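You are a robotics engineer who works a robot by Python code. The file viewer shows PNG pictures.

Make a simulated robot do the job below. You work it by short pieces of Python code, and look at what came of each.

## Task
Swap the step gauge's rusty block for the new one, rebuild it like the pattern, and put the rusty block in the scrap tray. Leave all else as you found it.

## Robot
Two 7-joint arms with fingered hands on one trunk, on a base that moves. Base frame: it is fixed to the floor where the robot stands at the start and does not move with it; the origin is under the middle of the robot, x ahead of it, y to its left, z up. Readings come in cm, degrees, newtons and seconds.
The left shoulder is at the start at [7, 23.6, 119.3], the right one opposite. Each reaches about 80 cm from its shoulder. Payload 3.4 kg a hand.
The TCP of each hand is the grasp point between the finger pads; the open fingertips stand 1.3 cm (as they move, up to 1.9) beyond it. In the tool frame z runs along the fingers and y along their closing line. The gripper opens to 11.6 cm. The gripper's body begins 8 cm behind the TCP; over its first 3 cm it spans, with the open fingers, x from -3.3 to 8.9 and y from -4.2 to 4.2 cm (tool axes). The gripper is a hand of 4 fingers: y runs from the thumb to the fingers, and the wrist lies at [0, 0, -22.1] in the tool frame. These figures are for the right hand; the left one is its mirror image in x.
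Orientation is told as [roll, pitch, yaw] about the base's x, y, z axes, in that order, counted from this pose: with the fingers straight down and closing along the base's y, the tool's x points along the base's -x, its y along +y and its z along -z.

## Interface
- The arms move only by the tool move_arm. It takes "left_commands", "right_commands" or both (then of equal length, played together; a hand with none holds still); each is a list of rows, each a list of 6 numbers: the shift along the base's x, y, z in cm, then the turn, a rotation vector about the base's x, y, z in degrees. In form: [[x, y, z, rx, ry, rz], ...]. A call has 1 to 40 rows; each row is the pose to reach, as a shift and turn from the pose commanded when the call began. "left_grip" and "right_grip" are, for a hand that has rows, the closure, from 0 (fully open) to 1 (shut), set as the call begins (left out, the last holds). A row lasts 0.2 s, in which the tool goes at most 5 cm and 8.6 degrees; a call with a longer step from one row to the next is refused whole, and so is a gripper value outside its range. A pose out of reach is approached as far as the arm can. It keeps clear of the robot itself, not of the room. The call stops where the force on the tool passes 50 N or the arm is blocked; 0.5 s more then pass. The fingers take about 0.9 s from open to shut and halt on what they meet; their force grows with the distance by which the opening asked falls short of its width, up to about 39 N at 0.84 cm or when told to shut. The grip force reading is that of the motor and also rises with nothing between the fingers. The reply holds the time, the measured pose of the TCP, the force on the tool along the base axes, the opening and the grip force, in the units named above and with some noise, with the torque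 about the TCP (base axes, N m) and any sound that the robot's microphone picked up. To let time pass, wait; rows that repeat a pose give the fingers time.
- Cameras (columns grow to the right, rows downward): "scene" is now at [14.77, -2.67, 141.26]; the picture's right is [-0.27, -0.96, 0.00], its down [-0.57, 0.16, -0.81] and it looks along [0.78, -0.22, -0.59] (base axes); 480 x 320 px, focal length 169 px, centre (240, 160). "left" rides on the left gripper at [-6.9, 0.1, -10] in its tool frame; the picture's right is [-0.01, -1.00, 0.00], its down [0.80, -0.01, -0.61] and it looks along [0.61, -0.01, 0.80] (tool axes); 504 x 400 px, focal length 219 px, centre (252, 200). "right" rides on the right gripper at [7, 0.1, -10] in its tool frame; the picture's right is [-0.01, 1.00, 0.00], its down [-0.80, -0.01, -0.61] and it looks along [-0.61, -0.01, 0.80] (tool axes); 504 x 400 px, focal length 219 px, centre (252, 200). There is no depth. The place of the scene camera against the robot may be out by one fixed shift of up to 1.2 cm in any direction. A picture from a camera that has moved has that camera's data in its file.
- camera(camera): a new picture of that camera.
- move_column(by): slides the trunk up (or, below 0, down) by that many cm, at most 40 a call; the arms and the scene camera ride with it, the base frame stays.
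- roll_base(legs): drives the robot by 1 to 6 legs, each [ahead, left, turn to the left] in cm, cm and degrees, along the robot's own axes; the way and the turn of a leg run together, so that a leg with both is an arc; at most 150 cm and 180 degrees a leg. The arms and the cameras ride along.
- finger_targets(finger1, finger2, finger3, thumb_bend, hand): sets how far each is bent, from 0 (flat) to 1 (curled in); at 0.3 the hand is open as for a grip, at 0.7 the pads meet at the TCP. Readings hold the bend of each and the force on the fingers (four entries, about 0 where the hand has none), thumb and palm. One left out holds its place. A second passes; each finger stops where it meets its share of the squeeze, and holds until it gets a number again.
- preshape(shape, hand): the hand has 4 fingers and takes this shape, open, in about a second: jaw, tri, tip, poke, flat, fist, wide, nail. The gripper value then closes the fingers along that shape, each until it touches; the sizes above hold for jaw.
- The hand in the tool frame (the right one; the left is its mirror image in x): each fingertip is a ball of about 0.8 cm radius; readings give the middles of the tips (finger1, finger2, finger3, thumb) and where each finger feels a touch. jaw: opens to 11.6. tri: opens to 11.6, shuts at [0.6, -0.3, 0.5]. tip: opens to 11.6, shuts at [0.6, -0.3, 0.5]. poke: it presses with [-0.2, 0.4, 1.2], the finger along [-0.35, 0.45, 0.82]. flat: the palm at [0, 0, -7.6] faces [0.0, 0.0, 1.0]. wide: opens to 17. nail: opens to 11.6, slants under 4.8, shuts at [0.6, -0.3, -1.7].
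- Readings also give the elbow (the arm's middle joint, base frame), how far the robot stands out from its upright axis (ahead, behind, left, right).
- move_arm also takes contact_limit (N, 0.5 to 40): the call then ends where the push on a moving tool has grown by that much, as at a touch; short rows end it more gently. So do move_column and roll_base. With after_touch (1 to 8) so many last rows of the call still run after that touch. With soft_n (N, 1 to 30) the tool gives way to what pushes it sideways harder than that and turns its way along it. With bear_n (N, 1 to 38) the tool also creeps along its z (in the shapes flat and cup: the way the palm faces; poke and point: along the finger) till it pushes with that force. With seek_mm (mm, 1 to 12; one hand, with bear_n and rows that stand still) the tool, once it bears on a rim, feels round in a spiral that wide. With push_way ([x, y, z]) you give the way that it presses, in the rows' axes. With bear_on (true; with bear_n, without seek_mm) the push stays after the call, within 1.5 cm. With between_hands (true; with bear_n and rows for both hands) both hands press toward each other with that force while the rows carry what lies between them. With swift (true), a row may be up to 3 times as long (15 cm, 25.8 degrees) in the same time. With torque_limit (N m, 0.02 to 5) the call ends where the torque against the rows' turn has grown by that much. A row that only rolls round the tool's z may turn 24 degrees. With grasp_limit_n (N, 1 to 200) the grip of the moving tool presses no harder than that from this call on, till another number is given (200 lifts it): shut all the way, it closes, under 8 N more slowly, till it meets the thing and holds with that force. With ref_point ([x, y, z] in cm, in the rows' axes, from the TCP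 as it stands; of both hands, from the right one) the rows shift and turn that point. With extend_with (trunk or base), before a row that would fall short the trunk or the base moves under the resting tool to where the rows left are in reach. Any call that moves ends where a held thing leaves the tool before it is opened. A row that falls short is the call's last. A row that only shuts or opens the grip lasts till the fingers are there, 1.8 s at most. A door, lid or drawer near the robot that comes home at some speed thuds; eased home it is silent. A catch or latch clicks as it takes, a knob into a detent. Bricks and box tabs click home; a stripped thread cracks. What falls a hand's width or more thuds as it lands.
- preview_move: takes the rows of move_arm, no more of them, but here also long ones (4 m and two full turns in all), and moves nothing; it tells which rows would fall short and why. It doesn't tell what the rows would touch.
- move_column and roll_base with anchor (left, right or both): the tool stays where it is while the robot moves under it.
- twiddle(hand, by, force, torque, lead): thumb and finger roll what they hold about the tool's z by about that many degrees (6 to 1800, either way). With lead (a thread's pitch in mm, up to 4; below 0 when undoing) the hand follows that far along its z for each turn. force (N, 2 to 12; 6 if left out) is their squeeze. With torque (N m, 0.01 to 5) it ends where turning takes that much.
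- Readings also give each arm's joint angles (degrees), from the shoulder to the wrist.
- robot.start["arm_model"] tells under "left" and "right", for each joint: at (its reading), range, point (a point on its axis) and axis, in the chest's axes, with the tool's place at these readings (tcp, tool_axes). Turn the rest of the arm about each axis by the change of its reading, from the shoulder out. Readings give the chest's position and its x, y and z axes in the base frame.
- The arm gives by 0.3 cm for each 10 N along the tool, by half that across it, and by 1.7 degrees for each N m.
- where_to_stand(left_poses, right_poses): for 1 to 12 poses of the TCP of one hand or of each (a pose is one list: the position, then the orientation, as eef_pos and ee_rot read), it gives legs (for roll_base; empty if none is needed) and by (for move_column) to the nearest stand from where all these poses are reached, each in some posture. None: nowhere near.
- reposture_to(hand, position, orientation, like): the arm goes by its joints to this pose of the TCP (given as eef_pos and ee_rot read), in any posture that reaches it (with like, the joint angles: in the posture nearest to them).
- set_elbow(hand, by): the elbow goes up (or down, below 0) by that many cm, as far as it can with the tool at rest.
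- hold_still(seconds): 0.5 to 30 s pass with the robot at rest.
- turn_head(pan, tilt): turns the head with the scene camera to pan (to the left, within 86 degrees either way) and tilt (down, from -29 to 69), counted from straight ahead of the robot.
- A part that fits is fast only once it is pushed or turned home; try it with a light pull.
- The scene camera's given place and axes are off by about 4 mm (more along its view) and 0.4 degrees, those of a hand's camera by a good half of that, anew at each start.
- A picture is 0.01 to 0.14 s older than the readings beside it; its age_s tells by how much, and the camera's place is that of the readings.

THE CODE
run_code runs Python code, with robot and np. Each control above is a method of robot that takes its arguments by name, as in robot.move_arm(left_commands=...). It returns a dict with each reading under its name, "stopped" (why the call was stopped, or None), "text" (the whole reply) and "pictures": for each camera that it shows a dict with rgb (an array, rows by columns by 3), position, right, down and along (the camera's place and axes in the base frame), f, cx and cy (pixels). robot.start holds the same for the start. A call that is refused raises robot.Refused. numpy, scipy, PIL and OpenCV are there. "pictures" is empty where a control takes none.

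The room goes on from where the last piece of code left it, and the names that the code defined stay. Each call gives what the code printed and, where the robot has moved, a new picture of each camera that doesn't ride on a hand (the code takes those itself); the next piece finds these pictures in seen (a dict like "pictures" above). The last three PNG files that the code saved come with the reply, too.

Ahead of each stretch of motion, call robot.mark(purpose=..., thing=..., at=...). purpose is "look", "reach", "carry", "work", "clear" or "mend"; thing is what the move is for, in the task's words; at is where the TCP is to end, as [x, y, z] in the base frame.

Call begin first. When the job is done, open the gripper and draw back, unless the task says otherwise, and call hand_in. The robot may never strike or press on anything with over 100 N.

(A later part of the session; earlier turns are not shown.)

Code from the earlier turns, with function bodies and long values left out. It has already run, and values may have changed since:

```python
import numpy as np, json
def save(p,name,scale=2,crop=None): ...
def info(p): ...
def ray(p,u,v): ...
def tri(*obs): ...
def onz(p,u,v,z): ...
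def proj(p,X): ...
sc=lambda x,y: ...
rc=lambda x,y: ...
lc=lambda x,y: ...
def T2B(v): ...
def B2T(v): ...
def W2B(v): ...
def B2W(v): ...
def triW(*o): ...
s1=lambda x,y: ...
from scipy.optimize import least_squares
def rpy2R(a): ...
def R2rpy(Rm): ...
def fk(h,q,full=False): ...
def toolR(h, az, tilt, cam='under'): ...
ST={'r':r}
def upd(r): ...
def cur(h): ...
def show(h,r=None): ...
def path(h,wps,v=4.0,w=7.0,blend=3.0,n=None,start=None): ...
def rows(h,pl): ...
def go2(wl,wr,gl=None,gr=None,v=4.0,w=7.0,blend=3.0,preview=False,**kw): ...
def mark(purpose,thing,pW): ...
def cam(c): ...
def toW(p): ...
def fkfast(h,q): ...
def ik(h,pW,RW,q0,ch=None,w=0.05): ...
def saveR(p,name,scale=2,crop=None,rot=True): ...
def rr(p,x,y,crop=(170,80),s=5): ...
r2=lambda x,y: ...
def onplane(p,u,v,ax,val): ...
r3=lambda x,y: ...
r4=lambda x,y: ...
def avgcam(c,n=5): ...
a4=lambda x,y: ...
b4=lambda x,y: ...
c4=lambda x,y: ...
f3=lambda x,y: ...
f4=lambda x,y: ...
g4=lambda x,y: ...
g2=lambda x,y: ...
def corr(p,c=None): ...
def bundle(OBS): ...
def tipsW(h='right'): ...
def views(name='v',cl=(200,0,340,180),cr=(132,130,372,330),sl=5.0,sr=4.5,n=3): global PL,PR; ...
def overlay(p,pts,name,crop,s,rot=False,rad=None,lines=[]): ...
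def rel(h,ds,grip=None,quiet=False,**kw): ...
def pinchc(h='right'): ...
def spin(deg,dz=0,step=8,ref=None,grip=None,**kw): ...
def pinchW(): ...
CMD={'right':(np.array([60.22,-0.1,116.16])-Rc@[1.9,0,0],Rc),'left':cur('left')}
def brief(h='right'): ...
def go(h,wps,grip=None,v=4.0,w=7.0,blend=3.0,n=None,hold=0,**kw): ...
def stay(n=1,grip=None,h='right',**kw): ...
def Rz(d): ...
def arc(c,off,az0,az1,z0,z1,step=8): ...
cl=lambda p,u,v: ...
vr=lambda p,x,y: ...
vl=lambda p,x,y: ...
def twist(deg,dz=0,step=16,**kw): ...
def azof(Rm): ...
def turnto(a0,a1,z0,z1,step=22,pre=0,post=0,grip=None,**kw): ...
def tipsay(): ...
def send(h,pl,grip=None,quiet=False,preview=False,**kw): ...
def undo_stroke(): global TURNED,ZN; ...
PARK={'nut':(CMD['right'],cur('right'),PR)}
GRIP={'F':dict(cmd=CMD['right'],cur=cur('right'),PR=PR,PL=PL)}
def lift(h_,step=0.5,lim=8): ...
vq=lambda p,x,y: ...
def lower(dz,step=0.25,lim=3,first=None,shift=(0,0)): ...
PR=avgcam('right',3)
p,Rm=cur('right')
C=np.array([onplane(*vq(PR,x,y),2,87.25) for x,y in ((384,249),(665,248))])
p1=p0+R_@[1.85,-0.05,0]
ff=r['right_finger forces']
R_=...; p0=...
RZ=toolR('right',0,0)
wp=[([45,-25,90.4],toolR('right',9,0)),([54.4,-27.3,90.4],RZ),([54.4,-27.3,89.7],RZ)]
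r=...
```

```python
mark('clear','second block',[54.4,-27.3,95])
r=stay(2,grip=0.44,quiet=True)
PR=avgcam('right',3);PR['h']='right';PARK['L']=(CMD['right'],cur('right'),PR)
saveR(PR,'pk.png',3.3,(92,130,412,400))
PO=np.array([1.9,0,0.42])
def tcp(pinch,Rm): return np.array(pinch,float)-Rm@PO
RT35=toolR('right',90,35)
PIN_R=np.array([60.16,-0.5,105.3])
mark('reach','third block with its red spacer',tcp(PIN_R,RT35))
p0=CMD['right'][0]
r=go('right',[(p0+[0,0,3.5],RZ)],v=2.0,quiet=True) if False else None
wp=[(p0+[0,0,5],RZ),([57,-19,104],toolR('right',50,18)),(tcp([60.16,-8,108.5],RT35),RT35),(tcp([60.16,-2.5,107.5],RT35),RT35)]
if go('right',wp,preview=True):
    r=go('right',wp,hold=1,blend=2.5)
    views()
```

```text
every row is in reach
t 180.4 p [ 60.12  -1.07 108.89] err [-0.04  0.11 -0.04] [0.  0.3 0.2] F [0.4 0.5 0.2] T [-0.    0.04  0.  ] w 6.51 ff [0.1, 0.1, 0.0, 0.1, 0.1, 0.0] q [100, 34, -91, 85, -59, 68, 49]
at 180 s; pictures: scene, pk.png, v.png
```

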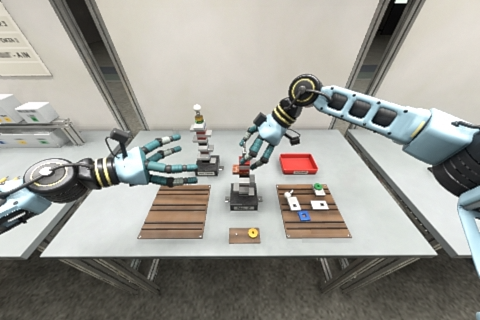

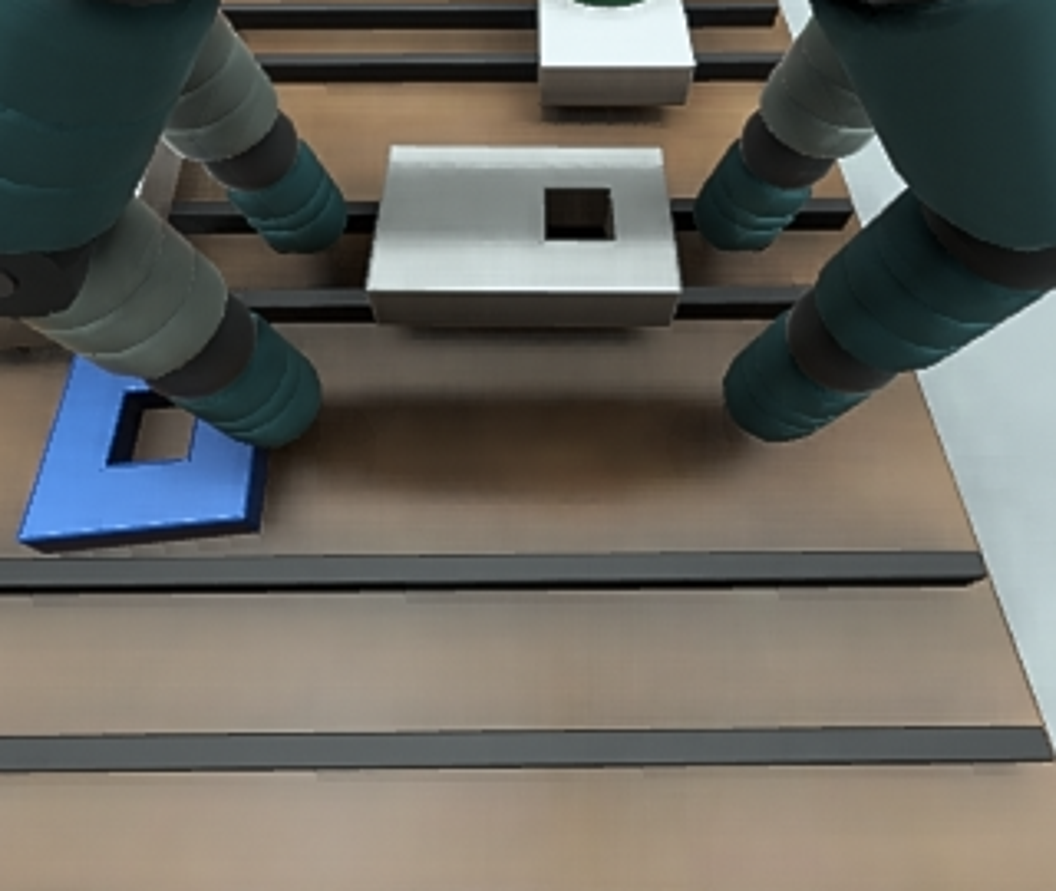

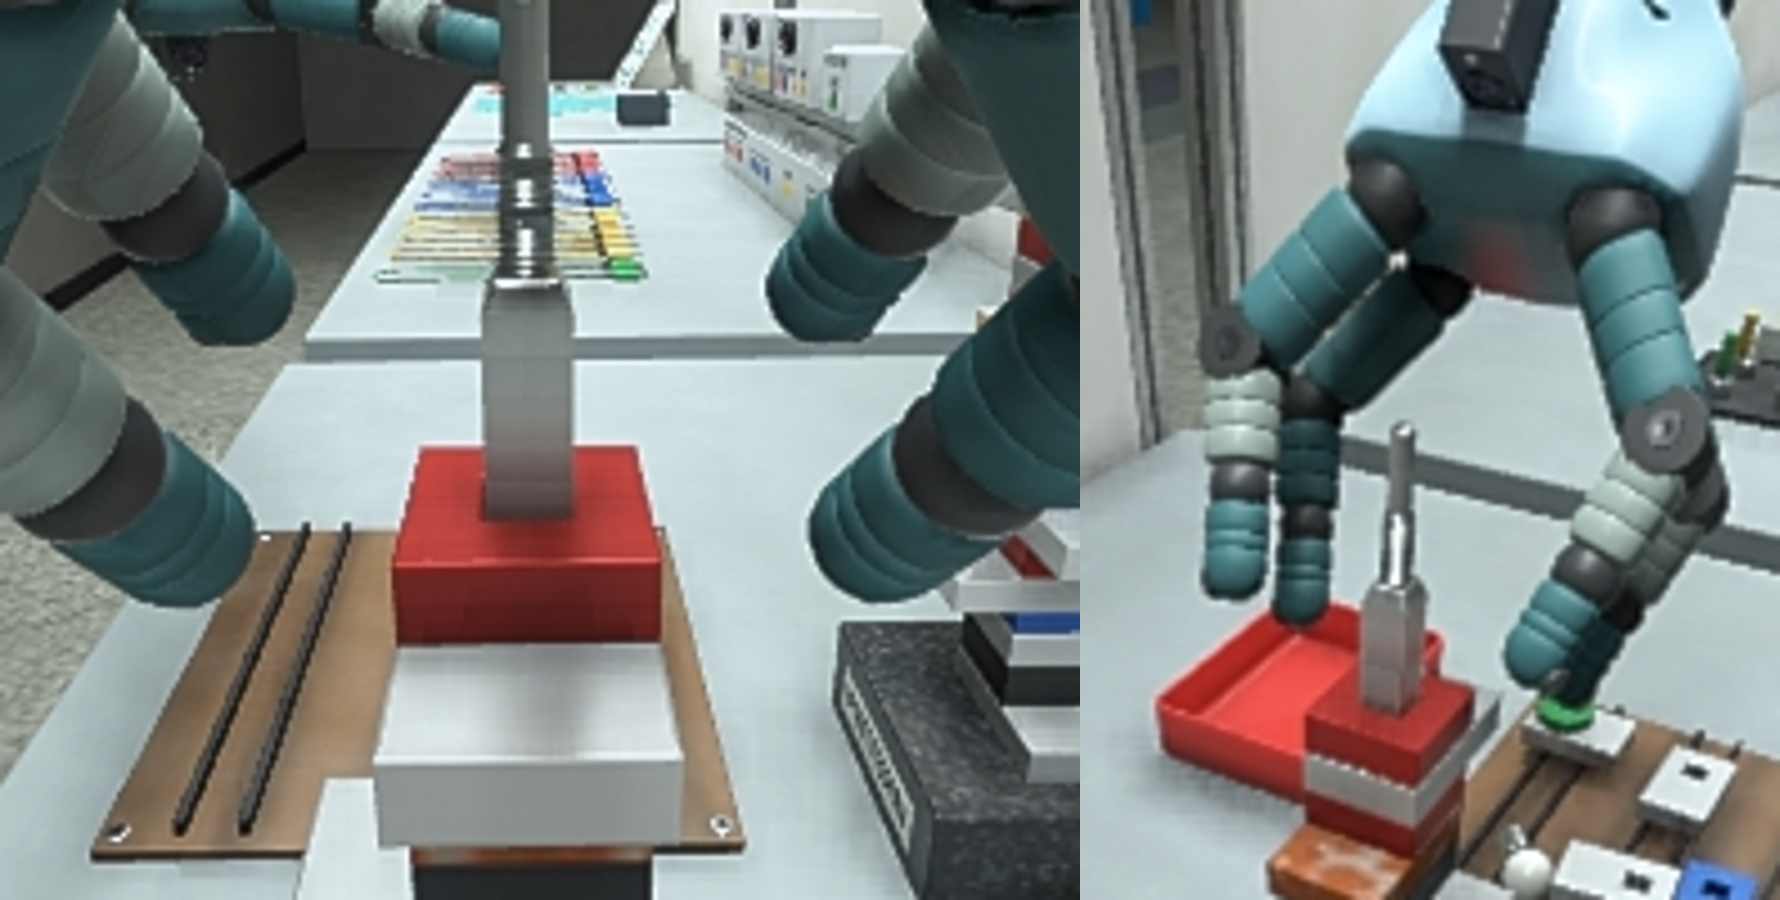

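```python
print('R end',onplane(*vr(PR,529,760),1,-3.62),onplane(*vr(PR,529,843),1,-3.62),onplane(*vr(PR,376,762),1,-3.62),onplane(*vr(PR,683,757),1,-3.62))
print('red face',onplane(*vr(PR,528,562),1,-1.6),onplane(*vr(PR,528,642),1,-1.6),onplane(*vr(PR,392,563),1,-1.6),onplane(*vr(PR,661,560),1,-1.6))
```

```text
R end [ 60.18  -3.62 105.48] [ 60.16  -3.62 104.31] [ 58.46  -3.62 105.48] [ 61.91  -3.62 105.49]
red face [ 60.17  -1.6  106.77] [ 60.16  -1.6  105.57] [ 58.44  -1.6  106.78] [ 61.87  -1.6  106.77]
at 180 s; pictures: none, as the robot has not moved
```

```python
PIN_R=np.array([60.17,-0.6,105.2])
r=go('right',[(tcp(PIN_R,RT35),RT35)],v=1.2,hold=1,grip=0.60)
r=stay(6,grip=1,grasp_limit_n=18);tipsay()
views('v0',cl=(200,0,340,200),sl=4.5);GRIP['R']=dict(cmd=CMD['right'],cur=cur('right'),PR=PR,PL=PL)
ff=r['right_finger forces']
if min(ff[0],ff[4])>5:
    mark('carry','third block with its red spacer',tcp([49.3,-23.2,88.1],RT35))
    r=lift(3.0);tipsay()
    views(cl=(200,0,340,200),sl=4.5)
```

```text
t 181.9 p [ 60.21   0.91 106.63] err [ 0.04  0.2  -0.  ] [0.  0.3 0.2] F [ 0.5 -0.4 -1. ] T [-0.01  0.03  0.01] w 4.7 ff [0.1, 0.1, 0.0, 0.0, 0.0, 0.1] q [98, 31, -92, 85, -61, 65, 50]
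t 184.4 p [ 60.22   0.92 106.65] err [0.05 0.21 0.02] [0.  0.3 0.2] F [0.  0.2 0.1] T [0.   0.   0.01] w 2.13 ff [0.5, 0.2, 0.1, 0.0, 0.6, 0.1] q [98, 31, -92, 85, -61, 65, 50]
   tips [[1.9, 2.47, 0.39], [-1.89, 0.9, 0.42], [-1.88, -0.57, 0.46], [1.93, -2.4, 0.54]] touch [[1.92, 1.71, 0.37], None, None, [1.93, -1.67, 0.5]]
at 184 s; pictures: scene, v0.png
```

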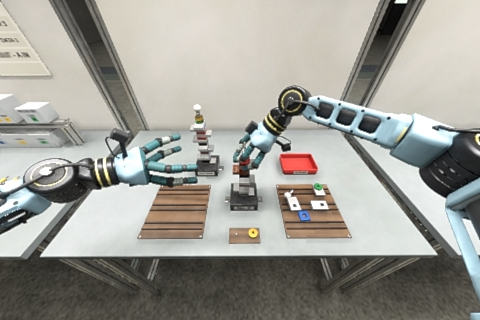

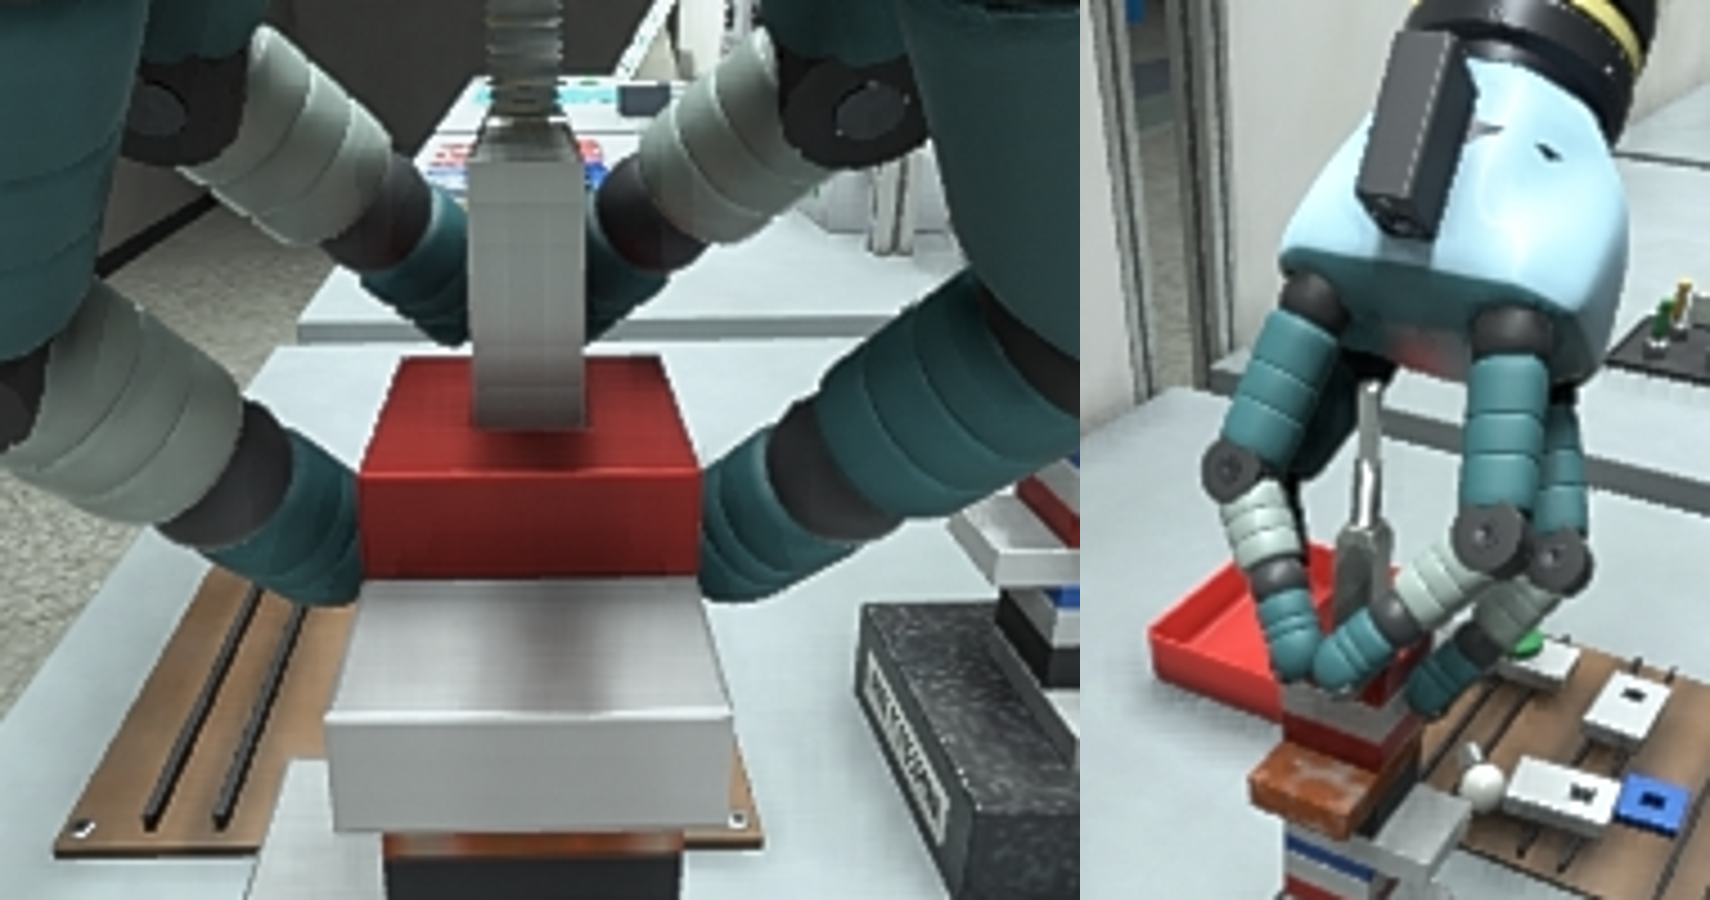

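```python
def squeeze(idx=(0,4),fmin=8,tries=4):
    for k in range(tries):
        ff=ST['r']['right_finger forces']
        if min(ff[i] for i in idx)>=fmin: return True
        stay(2,quiet=True)
    ff=ST['r']['right_finger forces'];return min(ff[i] for i in idx)>=fmin
ok=squeeze(fmin=12);brief();tipsay()
views('v0',cl=(200,0,340,200),sl=4.5);GRIP['R']=dict(cmd=CMD['right'],cur=cur('right'),PR=PR,PL=PL)
if ok:
    mark('carry','third block with its red spacer',tcp([49.3,-23.2,88.1],RT35))
    r=lift(3.0);tipsay()
    views(cl=(200,0,340,200),sl=4.5)
```

```text
t 185.0 p [ 60.23   0.94 106.61] err [ 0.06  0.22 -0.02] [0.  0.3 0.2] F [0.2 0.3 0. ] T [-0.03  0.01  0.03] w 2.05 ff [15.6, 0.0, 0.0, 0.0, 15.7, 0.1] q [98, 31, -92, 85, -61, 65, 50]
   tips [[1.89, 2.25, 0.43], [-1.88, 0.71, 0.37], [-1.87, -0.3, 0.42], [1.88, -2.18, 0.37]] touch [[1.97, 1.64, 0.34], None, None, [1.72, -1.75, 0.37]]
t 186.9 p [ 60.25   0.95 109.68] err [0.08 0.23 0.05] [0.  0.5 0.1] F [-2.7 -0.2 -0.7] T [-0.02  0.11  0.  ] w 1.73 ff [12.7, 0.0, 0.1, 0.0, 11.0, 0.0] q [101, 30, -90, 83, -59, 68, 51]
   tips [[1.96, 1.56, 0.33], [-1.88, 0.71, 0.37], [-1.87, -0.3, 0.42], [1.9, -1.47, 0.18]] touch [[2.2, 1.85, 1.24], None, None, [2.29, -1.62, 0.95]]
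at 187 s; pictures: scene, v0.png, v.png
```

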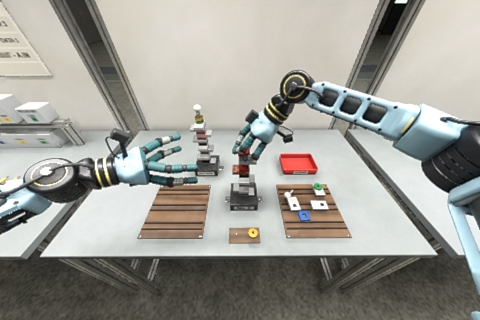

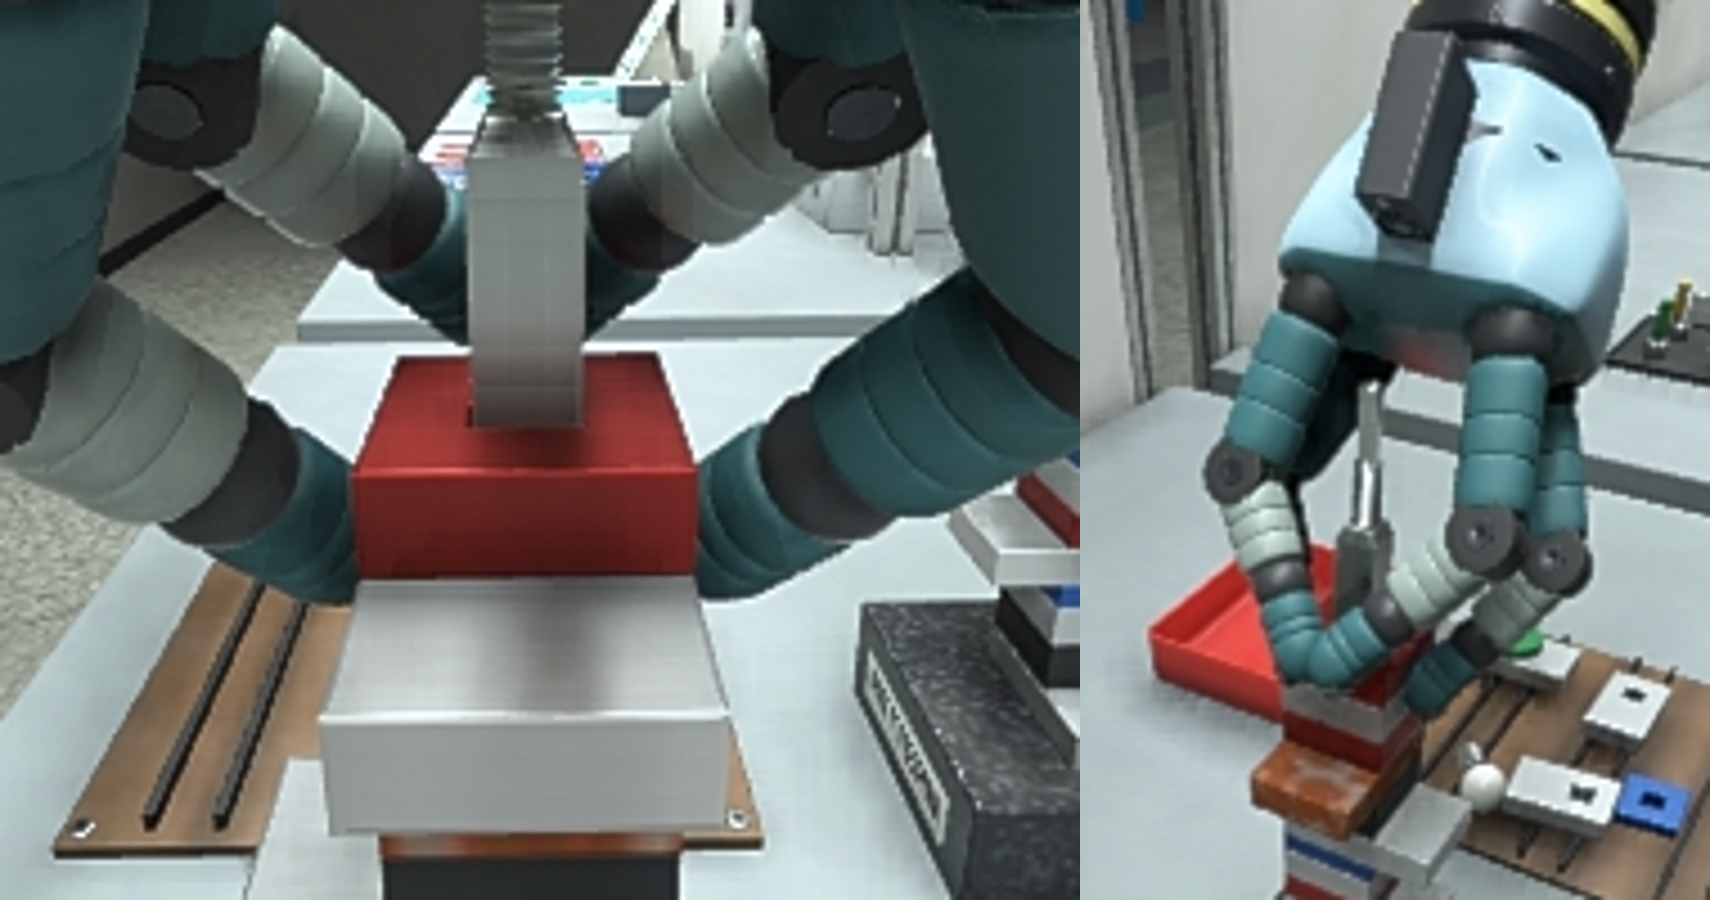

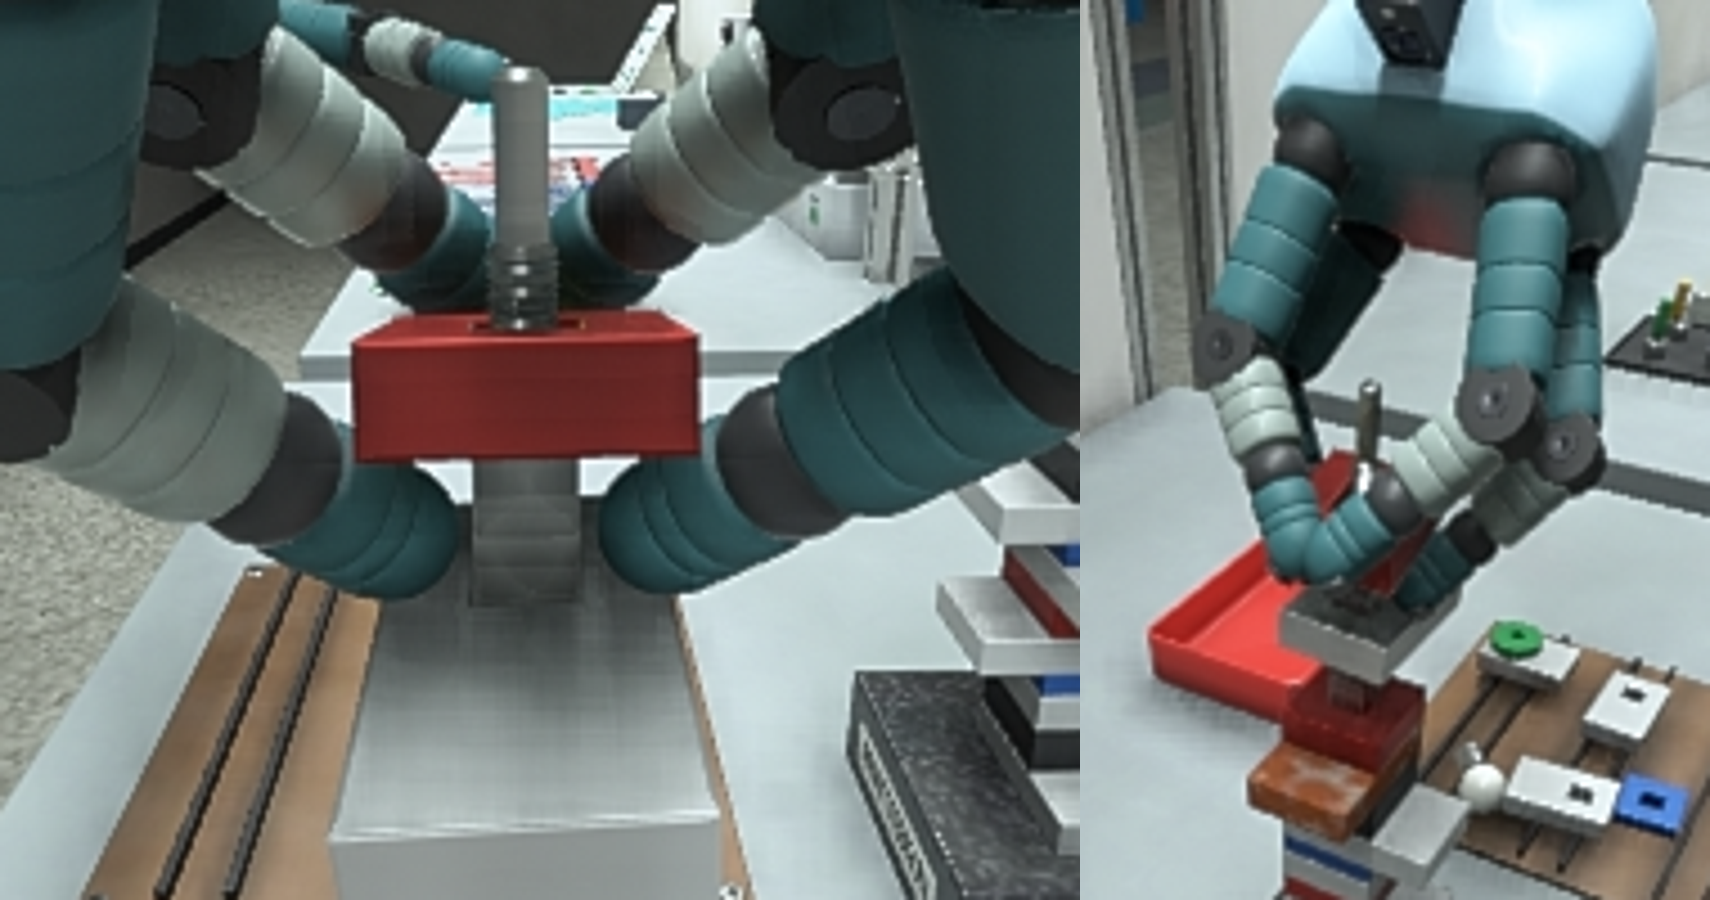

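```python
mark('mend','third block with its red spacer',tcp([60.17,-0.6,104.9],RT35))
r=lower(2.0,step=0.25,lim=2.5);tipsay()
r=stay(2,grip=0.60)
views(cl=(200,0,340,200),sl=4.5)
p,Rm=GRIP['R']['cur'];Pq=GRIP['R']['PR']
def boxlines(c,sx,sy,z0,z1,yaw=0):
    Rm=Rz(yaw);P=[np.array([c[0],c[1],0])+Rm@[a,b,0] for a,b in ((sx[0],sy[0]),(sx[1],sy[0]),(sx[1],sy[1]),(sx[0],sy[1]),(sx[0],sy[0]))]
    return [[q+[0,0,z0] for q in P],[q+[0,0,z1] for q in P]]+[[q+[0,0,z0],q+[0,0,z1]] for q in P[:4]]
def fitbox(p,obs,x0,free):
    # obs: list of (model point fn(x), u, v)
    q=corr(p)
    s=least_squares(lambda x:np.concatenate([proj(q,f(x))-[u,v] for f,u,v in obs]),x0);return np.round(s.x,2),np.round(s.fun,1)
W_=1.69
U=lambda x,y:(504-(132+x/4.5),400-(130+y/4.5))
obs=[(lambda x:[x[0]-x[3],x[1]-2-x[3],x[2]],*U(322,717)),(lambda x:[x[0]+x[3],x[1]-2-x[3],x[2]],*U(727,715)),(lambda x:[x[0]-x[3],x[1]-2-x[3],x[2]-1.2],*U(329,832)),(lambda x:[x[0]+x[3],x[1]-2-x[3],x[2]-1.2],*U(724,830)),
(lambda x:[x[0]-x[3],x[1]-x[3],x[2]],*U(357,579)),(lambda x:[x[0]+x[3],x[1]-x[3],x[2]],*U(694,577)),(lambda x:[x[0]-x[3],x[1]-x[3],x[2]+1.2],*U(355,472)),(lambda x:[x[0]+x[3],x[1]-x[3],x[2]+1.2],*U(696,470)),
(lambda x:[x[0]-x[3],x[1]+x[3],x[2]+1.2],*U(398,356)),(lambda x:[x[0]+x[3],x[1]+x[3],x[2]+1.2],*U(657,353))]
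print(fitbox(Pq,obs,[60.2,0.1,105.6,1.7],None),'tips at',np.round(p+Rm@[1.89,0,0.4],2))
```

```text
t 188.8 p [ 60.13   0.98 108.69] err [-0.04  0.26  0.01] [0.  0.5 0.2] F [-0.8  0.1 -2.6] T [ 0.05  0.02 -0.03] w 1.73 ff [11.8, 0.0, 0.0, 0.1, 10.8, 0.0] q [100, 30, -91, 84, -60, 68, 50]
  >> stopped in row 6 (right hand): the force on the tool changed by as much as was asked; the commanded pose now lies on the row's line, as far along as the tool got []
   tips [[1.96, 1.56, 0.33], [-1.88, 0.71, 0.37], [-1.87, -0.3, 0.42], [1.99, -1.69, 0.17]] touch [[2.23, 1.75, 0.9], None, None, [2.29, -1.76, 0.9]]
t 190.0 p [ 60.25   0.98 108.86] err [0.08 0.26 0.18] [0.1 0.4 0.3] F [-0.5  0.2 -1.4] T [ 0.02 -0.02 -0.03] w 4.71 ff [0.0, 0.0, 0.0, 0.1, 0.0, 0.1] q [100, 30, -91, 84, -60, 68, 50]
(array([ 60.07,  -0.17, 105.51,   1.68]), array([ 0.6, -0.2, -0.5,  0.7, -0.4, -0.5,  0.2,  0.3, -0.8, -0.5,  0.4,
        0.2,  0.6, -0.4, -0.1,  0.3,  0. , -0.1,  0.2,  0.1])) tips at [ 60.23  -0.38 105.2 ]
at 190 s; pictures: scene, v.png
```

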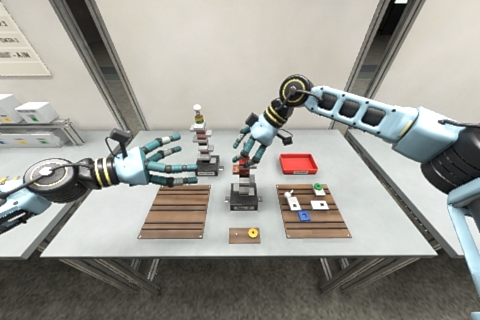

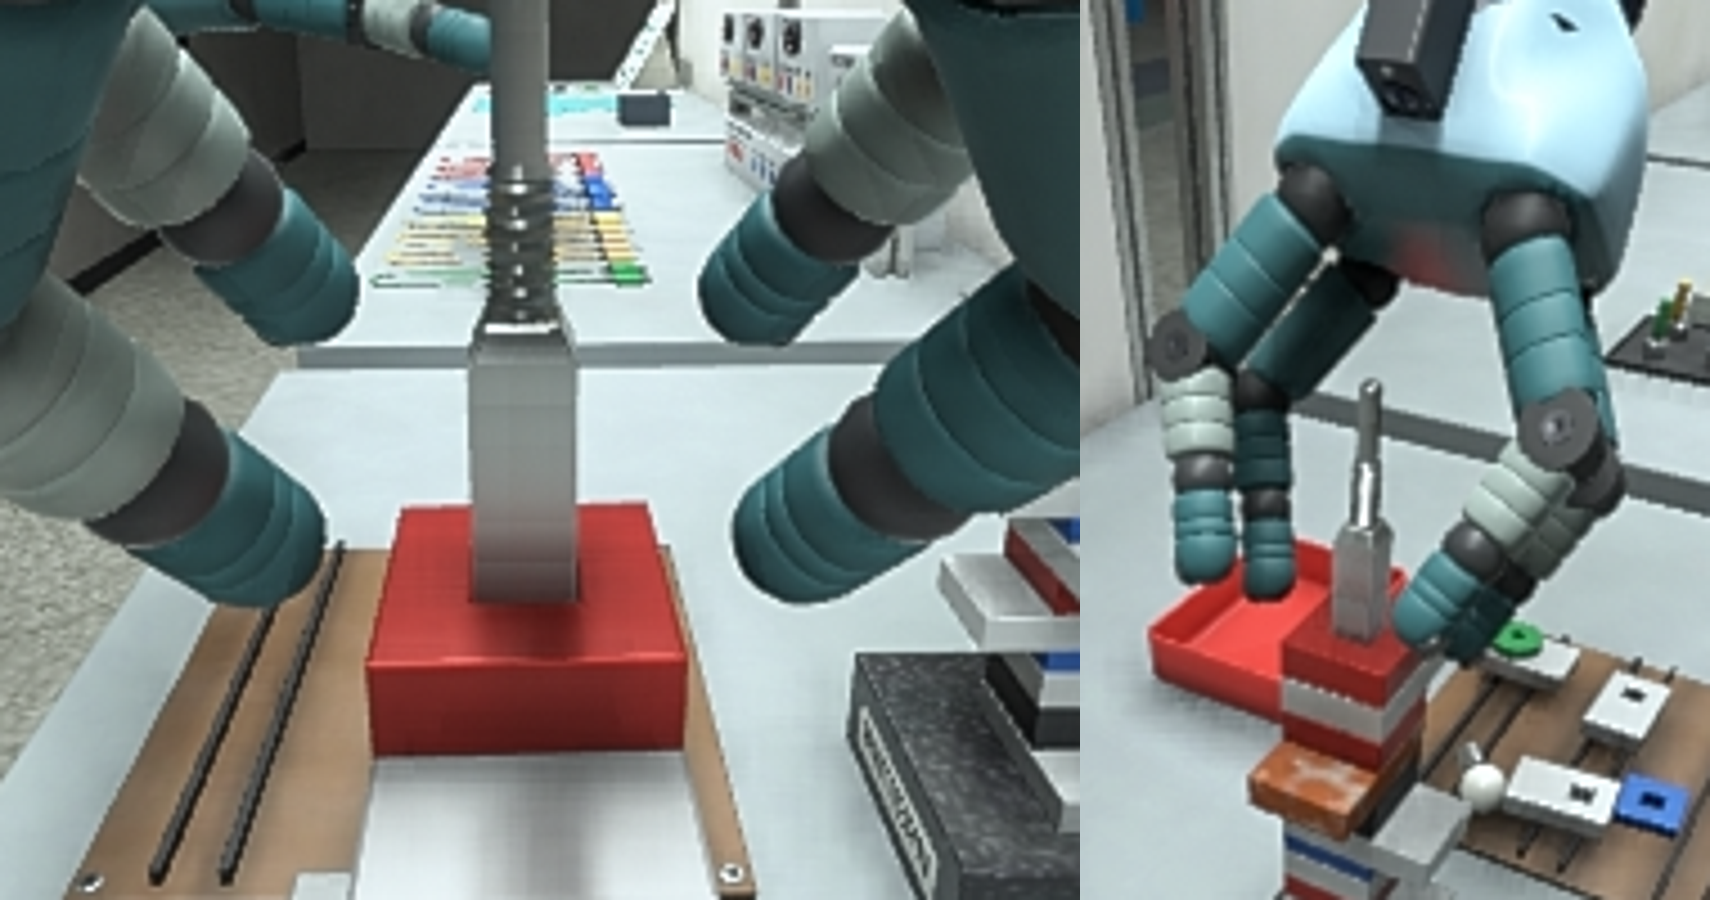

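```python
PIN_R=np.array([60.12,-0.95,104.85])
mark('reach','third block with its red spacer',tcp(PIN_R,RT35))
r=go('right',[(tcp(PIN_R,RT35),RT35)],v=1.0,hold=1)
r=stay(6,grip=1,grasp_limit_n=10);ok=squeeze(fmin=6.5);brief();tipsay()
views('v0',cl=(200,0,340,200),sl=4.5);GRIP['R']=dict(cmd=CMD['right'],cur=cur('right'),PR=PR,PL=PL)
if ok:
    mark('carry','third block with its red spacer',tcp([49.3,-23.2,88.1],RT35))
    r=lift(3.0,lim=6);tipsay()
    views(cl=(200,0,340,200),sl=4.5)
```

```text
t 191.5 p [ 60.15   0.54 106.51] err [0.03 0.17 0.23] [0.1 0.3 0.2] F [-0.5  0.8 -0.3] T [-0.01 -0.01 -0.01] w 4.71 ff [0.0, 0.1, 0.1, 0.0, 0.0, 0.0] q [98, 32, -92, 85, -61, 65, 50]
t 193.9 p [ 60.18   0.56 106.49] err [0.06 0.19 0.21] [0.1 0.4 0.3] F [0.3 0.3 0.2] T [0.06 0.   0.03] w 1.93 ff [5.5, 0.0, 0.0, 0.1, 5.5, 0.0] q [98, 31, -92, 85, -61, 65, 50]
t 195.9 p [ 60.2    0.57 106.5 ] err [0.08 0.2  0.22] [0.1 0.4 0.3] F [-0.1  0.5  0. ] T [0.   0.02 0.02] w 1.96 ff [4.1, 0.0, 0.0, 0.0, 4.1, 0.1] q [98, 31, -92, 85, -61, 65, 50]
   tips [[1.92, 2.43, 0.34], [-1.92, 0.77, 0.35], [-1.83, -0.44, 0.4], [1.85, -2.26, 0.42]] touch [[1.93, 1.79, 0.44], None, None, [1.85, -1.58, 0.43]]
at 196 s; pictures: scene, v0.png
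```

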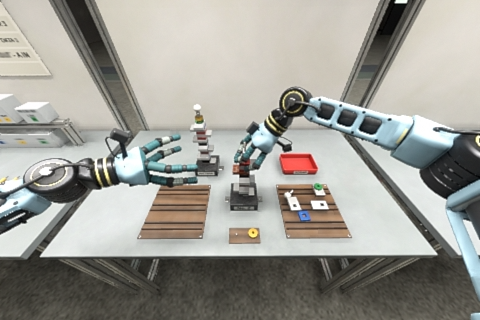

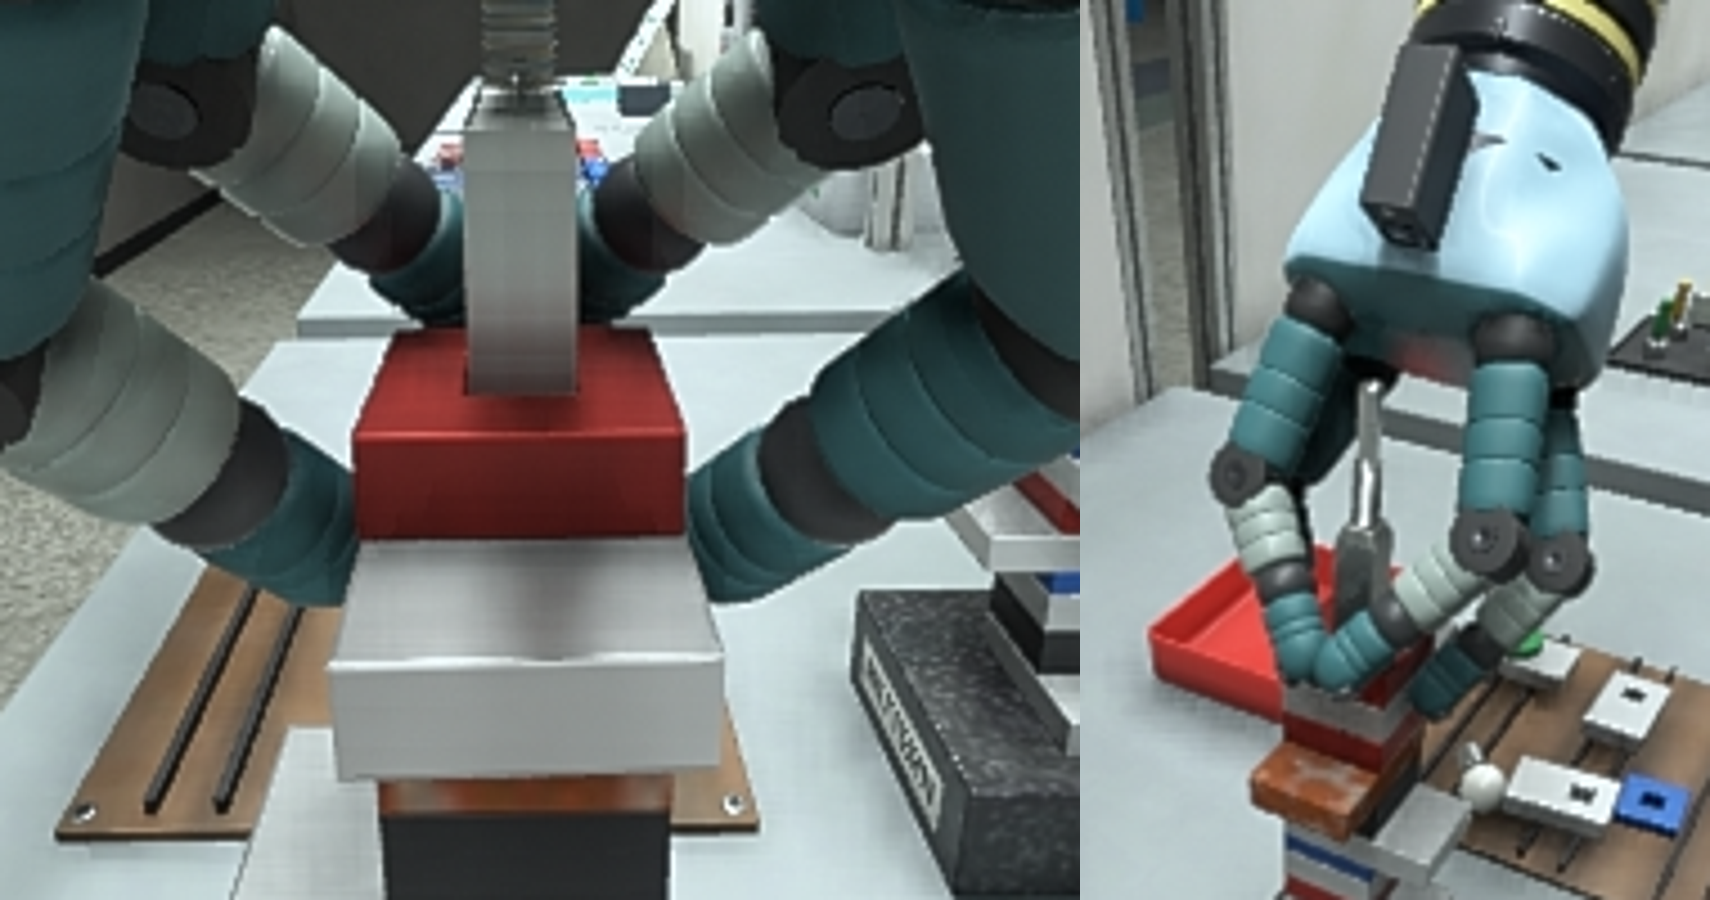

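```python
r=ST['r'];print(r['right_finger_force'],r['right_bend'],r['right_grip_width'])
p,Rm=cur('right')
def fitR(Pq,pts):
    m=[lambda x:[x[0]-x[3],x[1]-2-x[3],x[2]],lambda x:[x[0]+x[3],x[1]-2-x[3],x[2]],lambda x:[x[0]-x[3],x[1]-2-x[3],x[2]-1.2],lambda x:[x[0]+x[3],x[1]-2-x[3],x[2]-1.2],
    lambda x:[x[0]-x[3],x[1]-x[3],x[2]],lambda x:[x[0]+x[3],x[1]-x[3],x[2]],lambda x:[x[0]-x[3],x[1]-x[3],x[2]+1.2],lambda x:[x[0]+x[3],x[1]-x[3],x[2]+1.2],lambda x:[x[0]-x[3],x[1]+x[3],x[2]+1.2],lambda x:[x[0]+x[3],x[1]+x[3],x[2]+1.2]]
    return fitbox(Pq,[(f,*U(*q)) for f,q in zip(m,pts)],[60.2,0.1,105.6,1.7],None)
x,_=fitR(PR,[(330,662),(723,657),(337,780),(718,772),(356,540),(686,537),(354,433),(686,431),(393,329),(652,327)]);print(x,tipsW())
ln=boxlines(x[:2],(-x[3],x[3]),(-x[3]-2,x[3]),x[2]-1.2,x[2])+boxlines(x[:2],(-x[3],x[3]),(-x[3],x[3]),x[2],x[2]+1.2)
overlay(PR,[(t,0.75) for t in tipsW()],'b.png',(172,170,332,320),7,True,lines=ln)
overlay(PL,[(t,0.75) for t in tipsW()],'a.png',(225,115,305,190),14,False,lines=ln)
```

```text
4.4 [0.59, 0.7, 0.72, 0.6] 1.96
[ 6.0200e+01 -9.0000e-02  1.0562e+02  1.6900e+00] [[ 57.77  -0.82 105.14]
 [ 59.43   2.33 107.32]
 [ 60.63   2.3  107.22]
 [ 62.45  -0.69 105.08]]
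at 196 s; pictures: b.png, a.png
```

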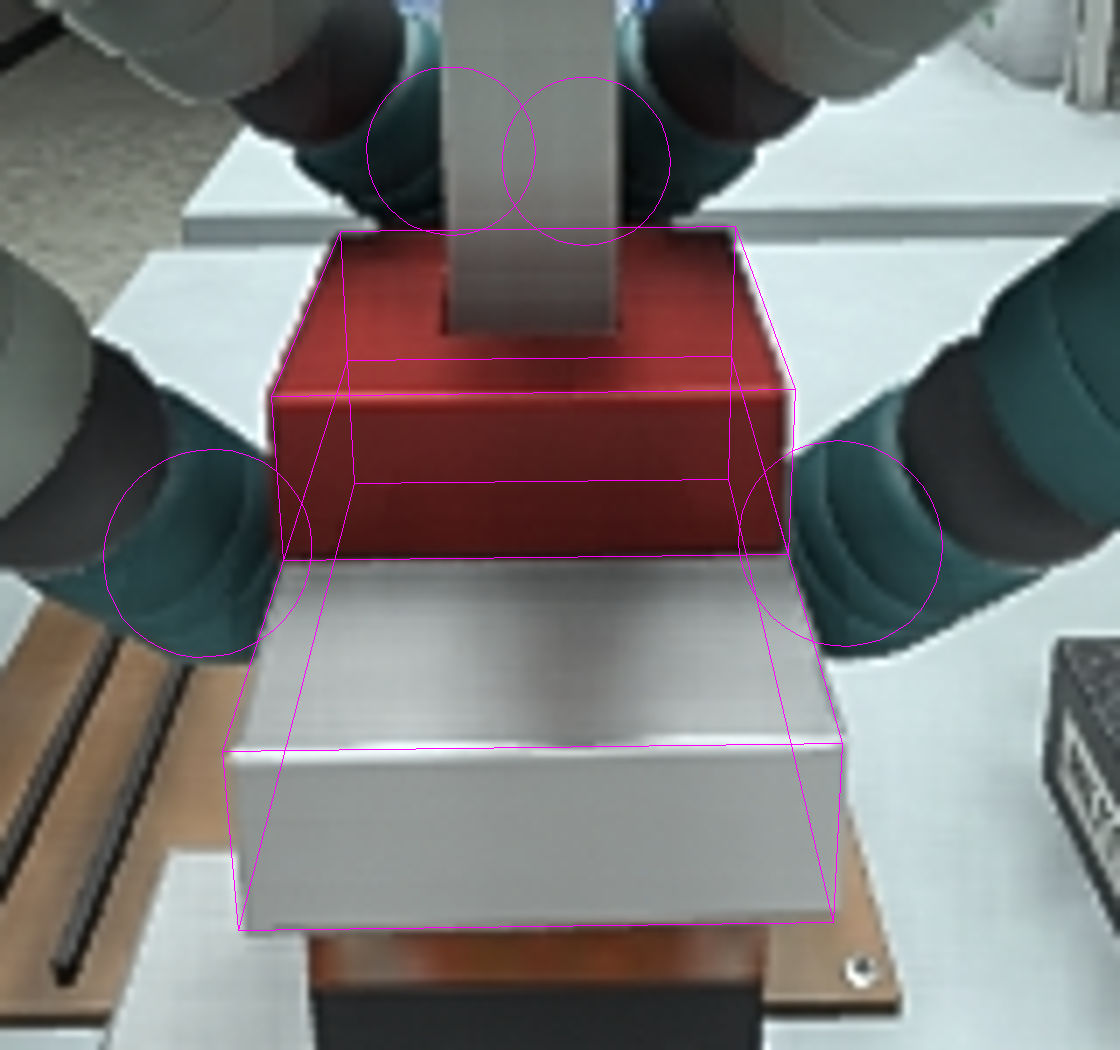

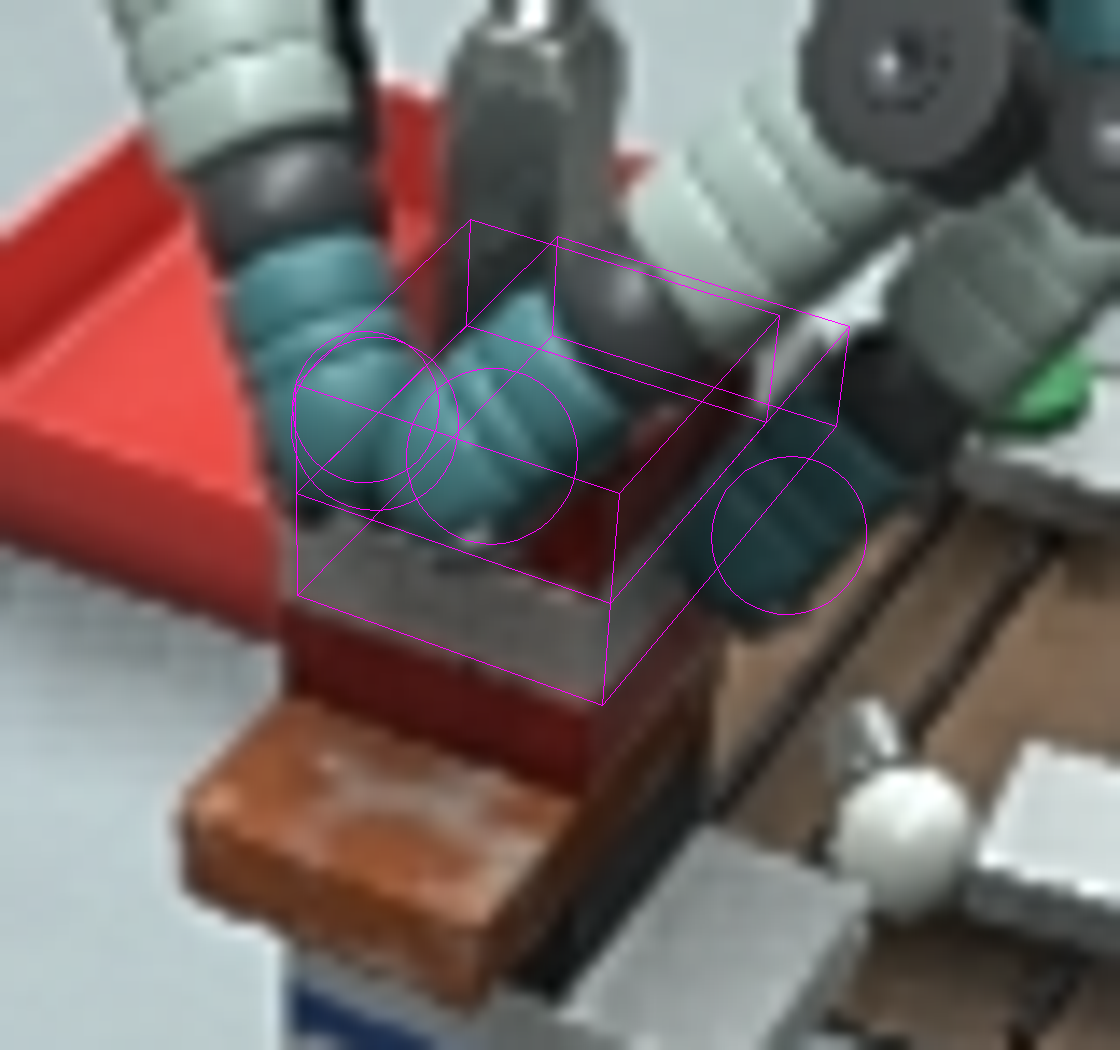

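```python
r=stay(3,grip=1,grasp_limit_n=12);print(r['right_finger_force']);tipsay()
```

```text
t 196.6 p [ 60.2    0.56 106.51] err [0.08 0.19 0.23] [0.1 0.4 0.2] F [-0.1 -0.  -0.2] T [ 0.02 -0.03  0.  ] w 1.8 ff [4.8, 0.0, 0.1, 0.0, 4.9, 0.0] q [98, 31, -92, 85, -61, 65, 50]
5.4
   tips [[1.99, 2.44, 0.55], [-1.94, 0.74, 0.53], [-1.83, -0.44, 0.4], [1.87, -2.2, 0.5]] touch [[1.86, 1.74, 0.5], None, None, [1.91, -1.58, 0.51]]
at 197 s; pictures: scene
```

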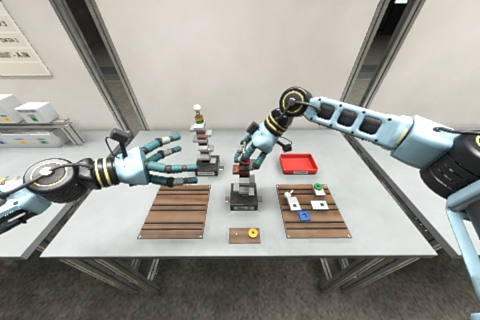

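```python
r=upd(robot.finger_targets(finger1=0.8,thumb_bend=0.8,finger2=0.55,finger3=0.55,hand='right'));brief();print(r['right_finger_force'],r['right_bend']);tipsay()
```

```text
t 197.5 p [ 60.28   0.6  106.52] err [0.16 0.23 0.24] [-0.   0.2  0.3] F [ 1.8 -0.4  1.5] T [ 0.   -0.03  0.01] w 3.13 ff [2.6, 0.1, 0.0, 0.0, 4.9, 0.0] q [98, 31, -92, 85, -61, 65, 50]
3.6 [0.58, 0.67, 0.69, 0.64]
   tips [[1.85, 2.51, 0.82], [-1.93, 1.28, 0.52], [-1.96, -0.82, 0.4], [1.9, -2.15, 0.71]] touch [[1.93, 1.91, 0.63], None, None, [1.92, -1.45, 0.71]]
at 198 s; pictures: scene
```

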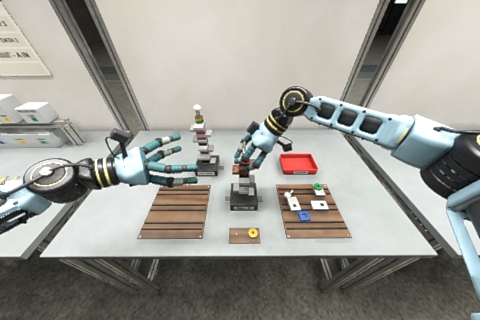

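```python
r=upd(robot.hold_still(seconds=0.8));brief();print(r['right_finger_force'],r['right_bend']);tipsay()
views('v0',cl=(200,0,340,200),sl=4.5)
```

```text
t 198.3 p [ 60.28   0.6  106.52] err [0.16 0.23 0.24] [-0.   0.2  0.3] F [ 2.  -0.7  2.7] T [-0.05 -0.04  0.02] w 3.13 ff [2.6, 0.1, 0.1, 0.0, 4.7, 0.1] q [98, 31, -92, 85, -61, 65, 50]
3.1 [0.58, 0.66, 0.68, 0.64]
   tips [[1.85, 2.51, 0.82], [-1.87, 1.51, 0.5], [-1.89, -1.15, 0.32], [1.9, -2.15, 0.71]] touch [[1.84, 1.82, 0.7], None, None, [1.94, -1.56, 0.71]]
at 198 s; pictures: scene, v0.png
```

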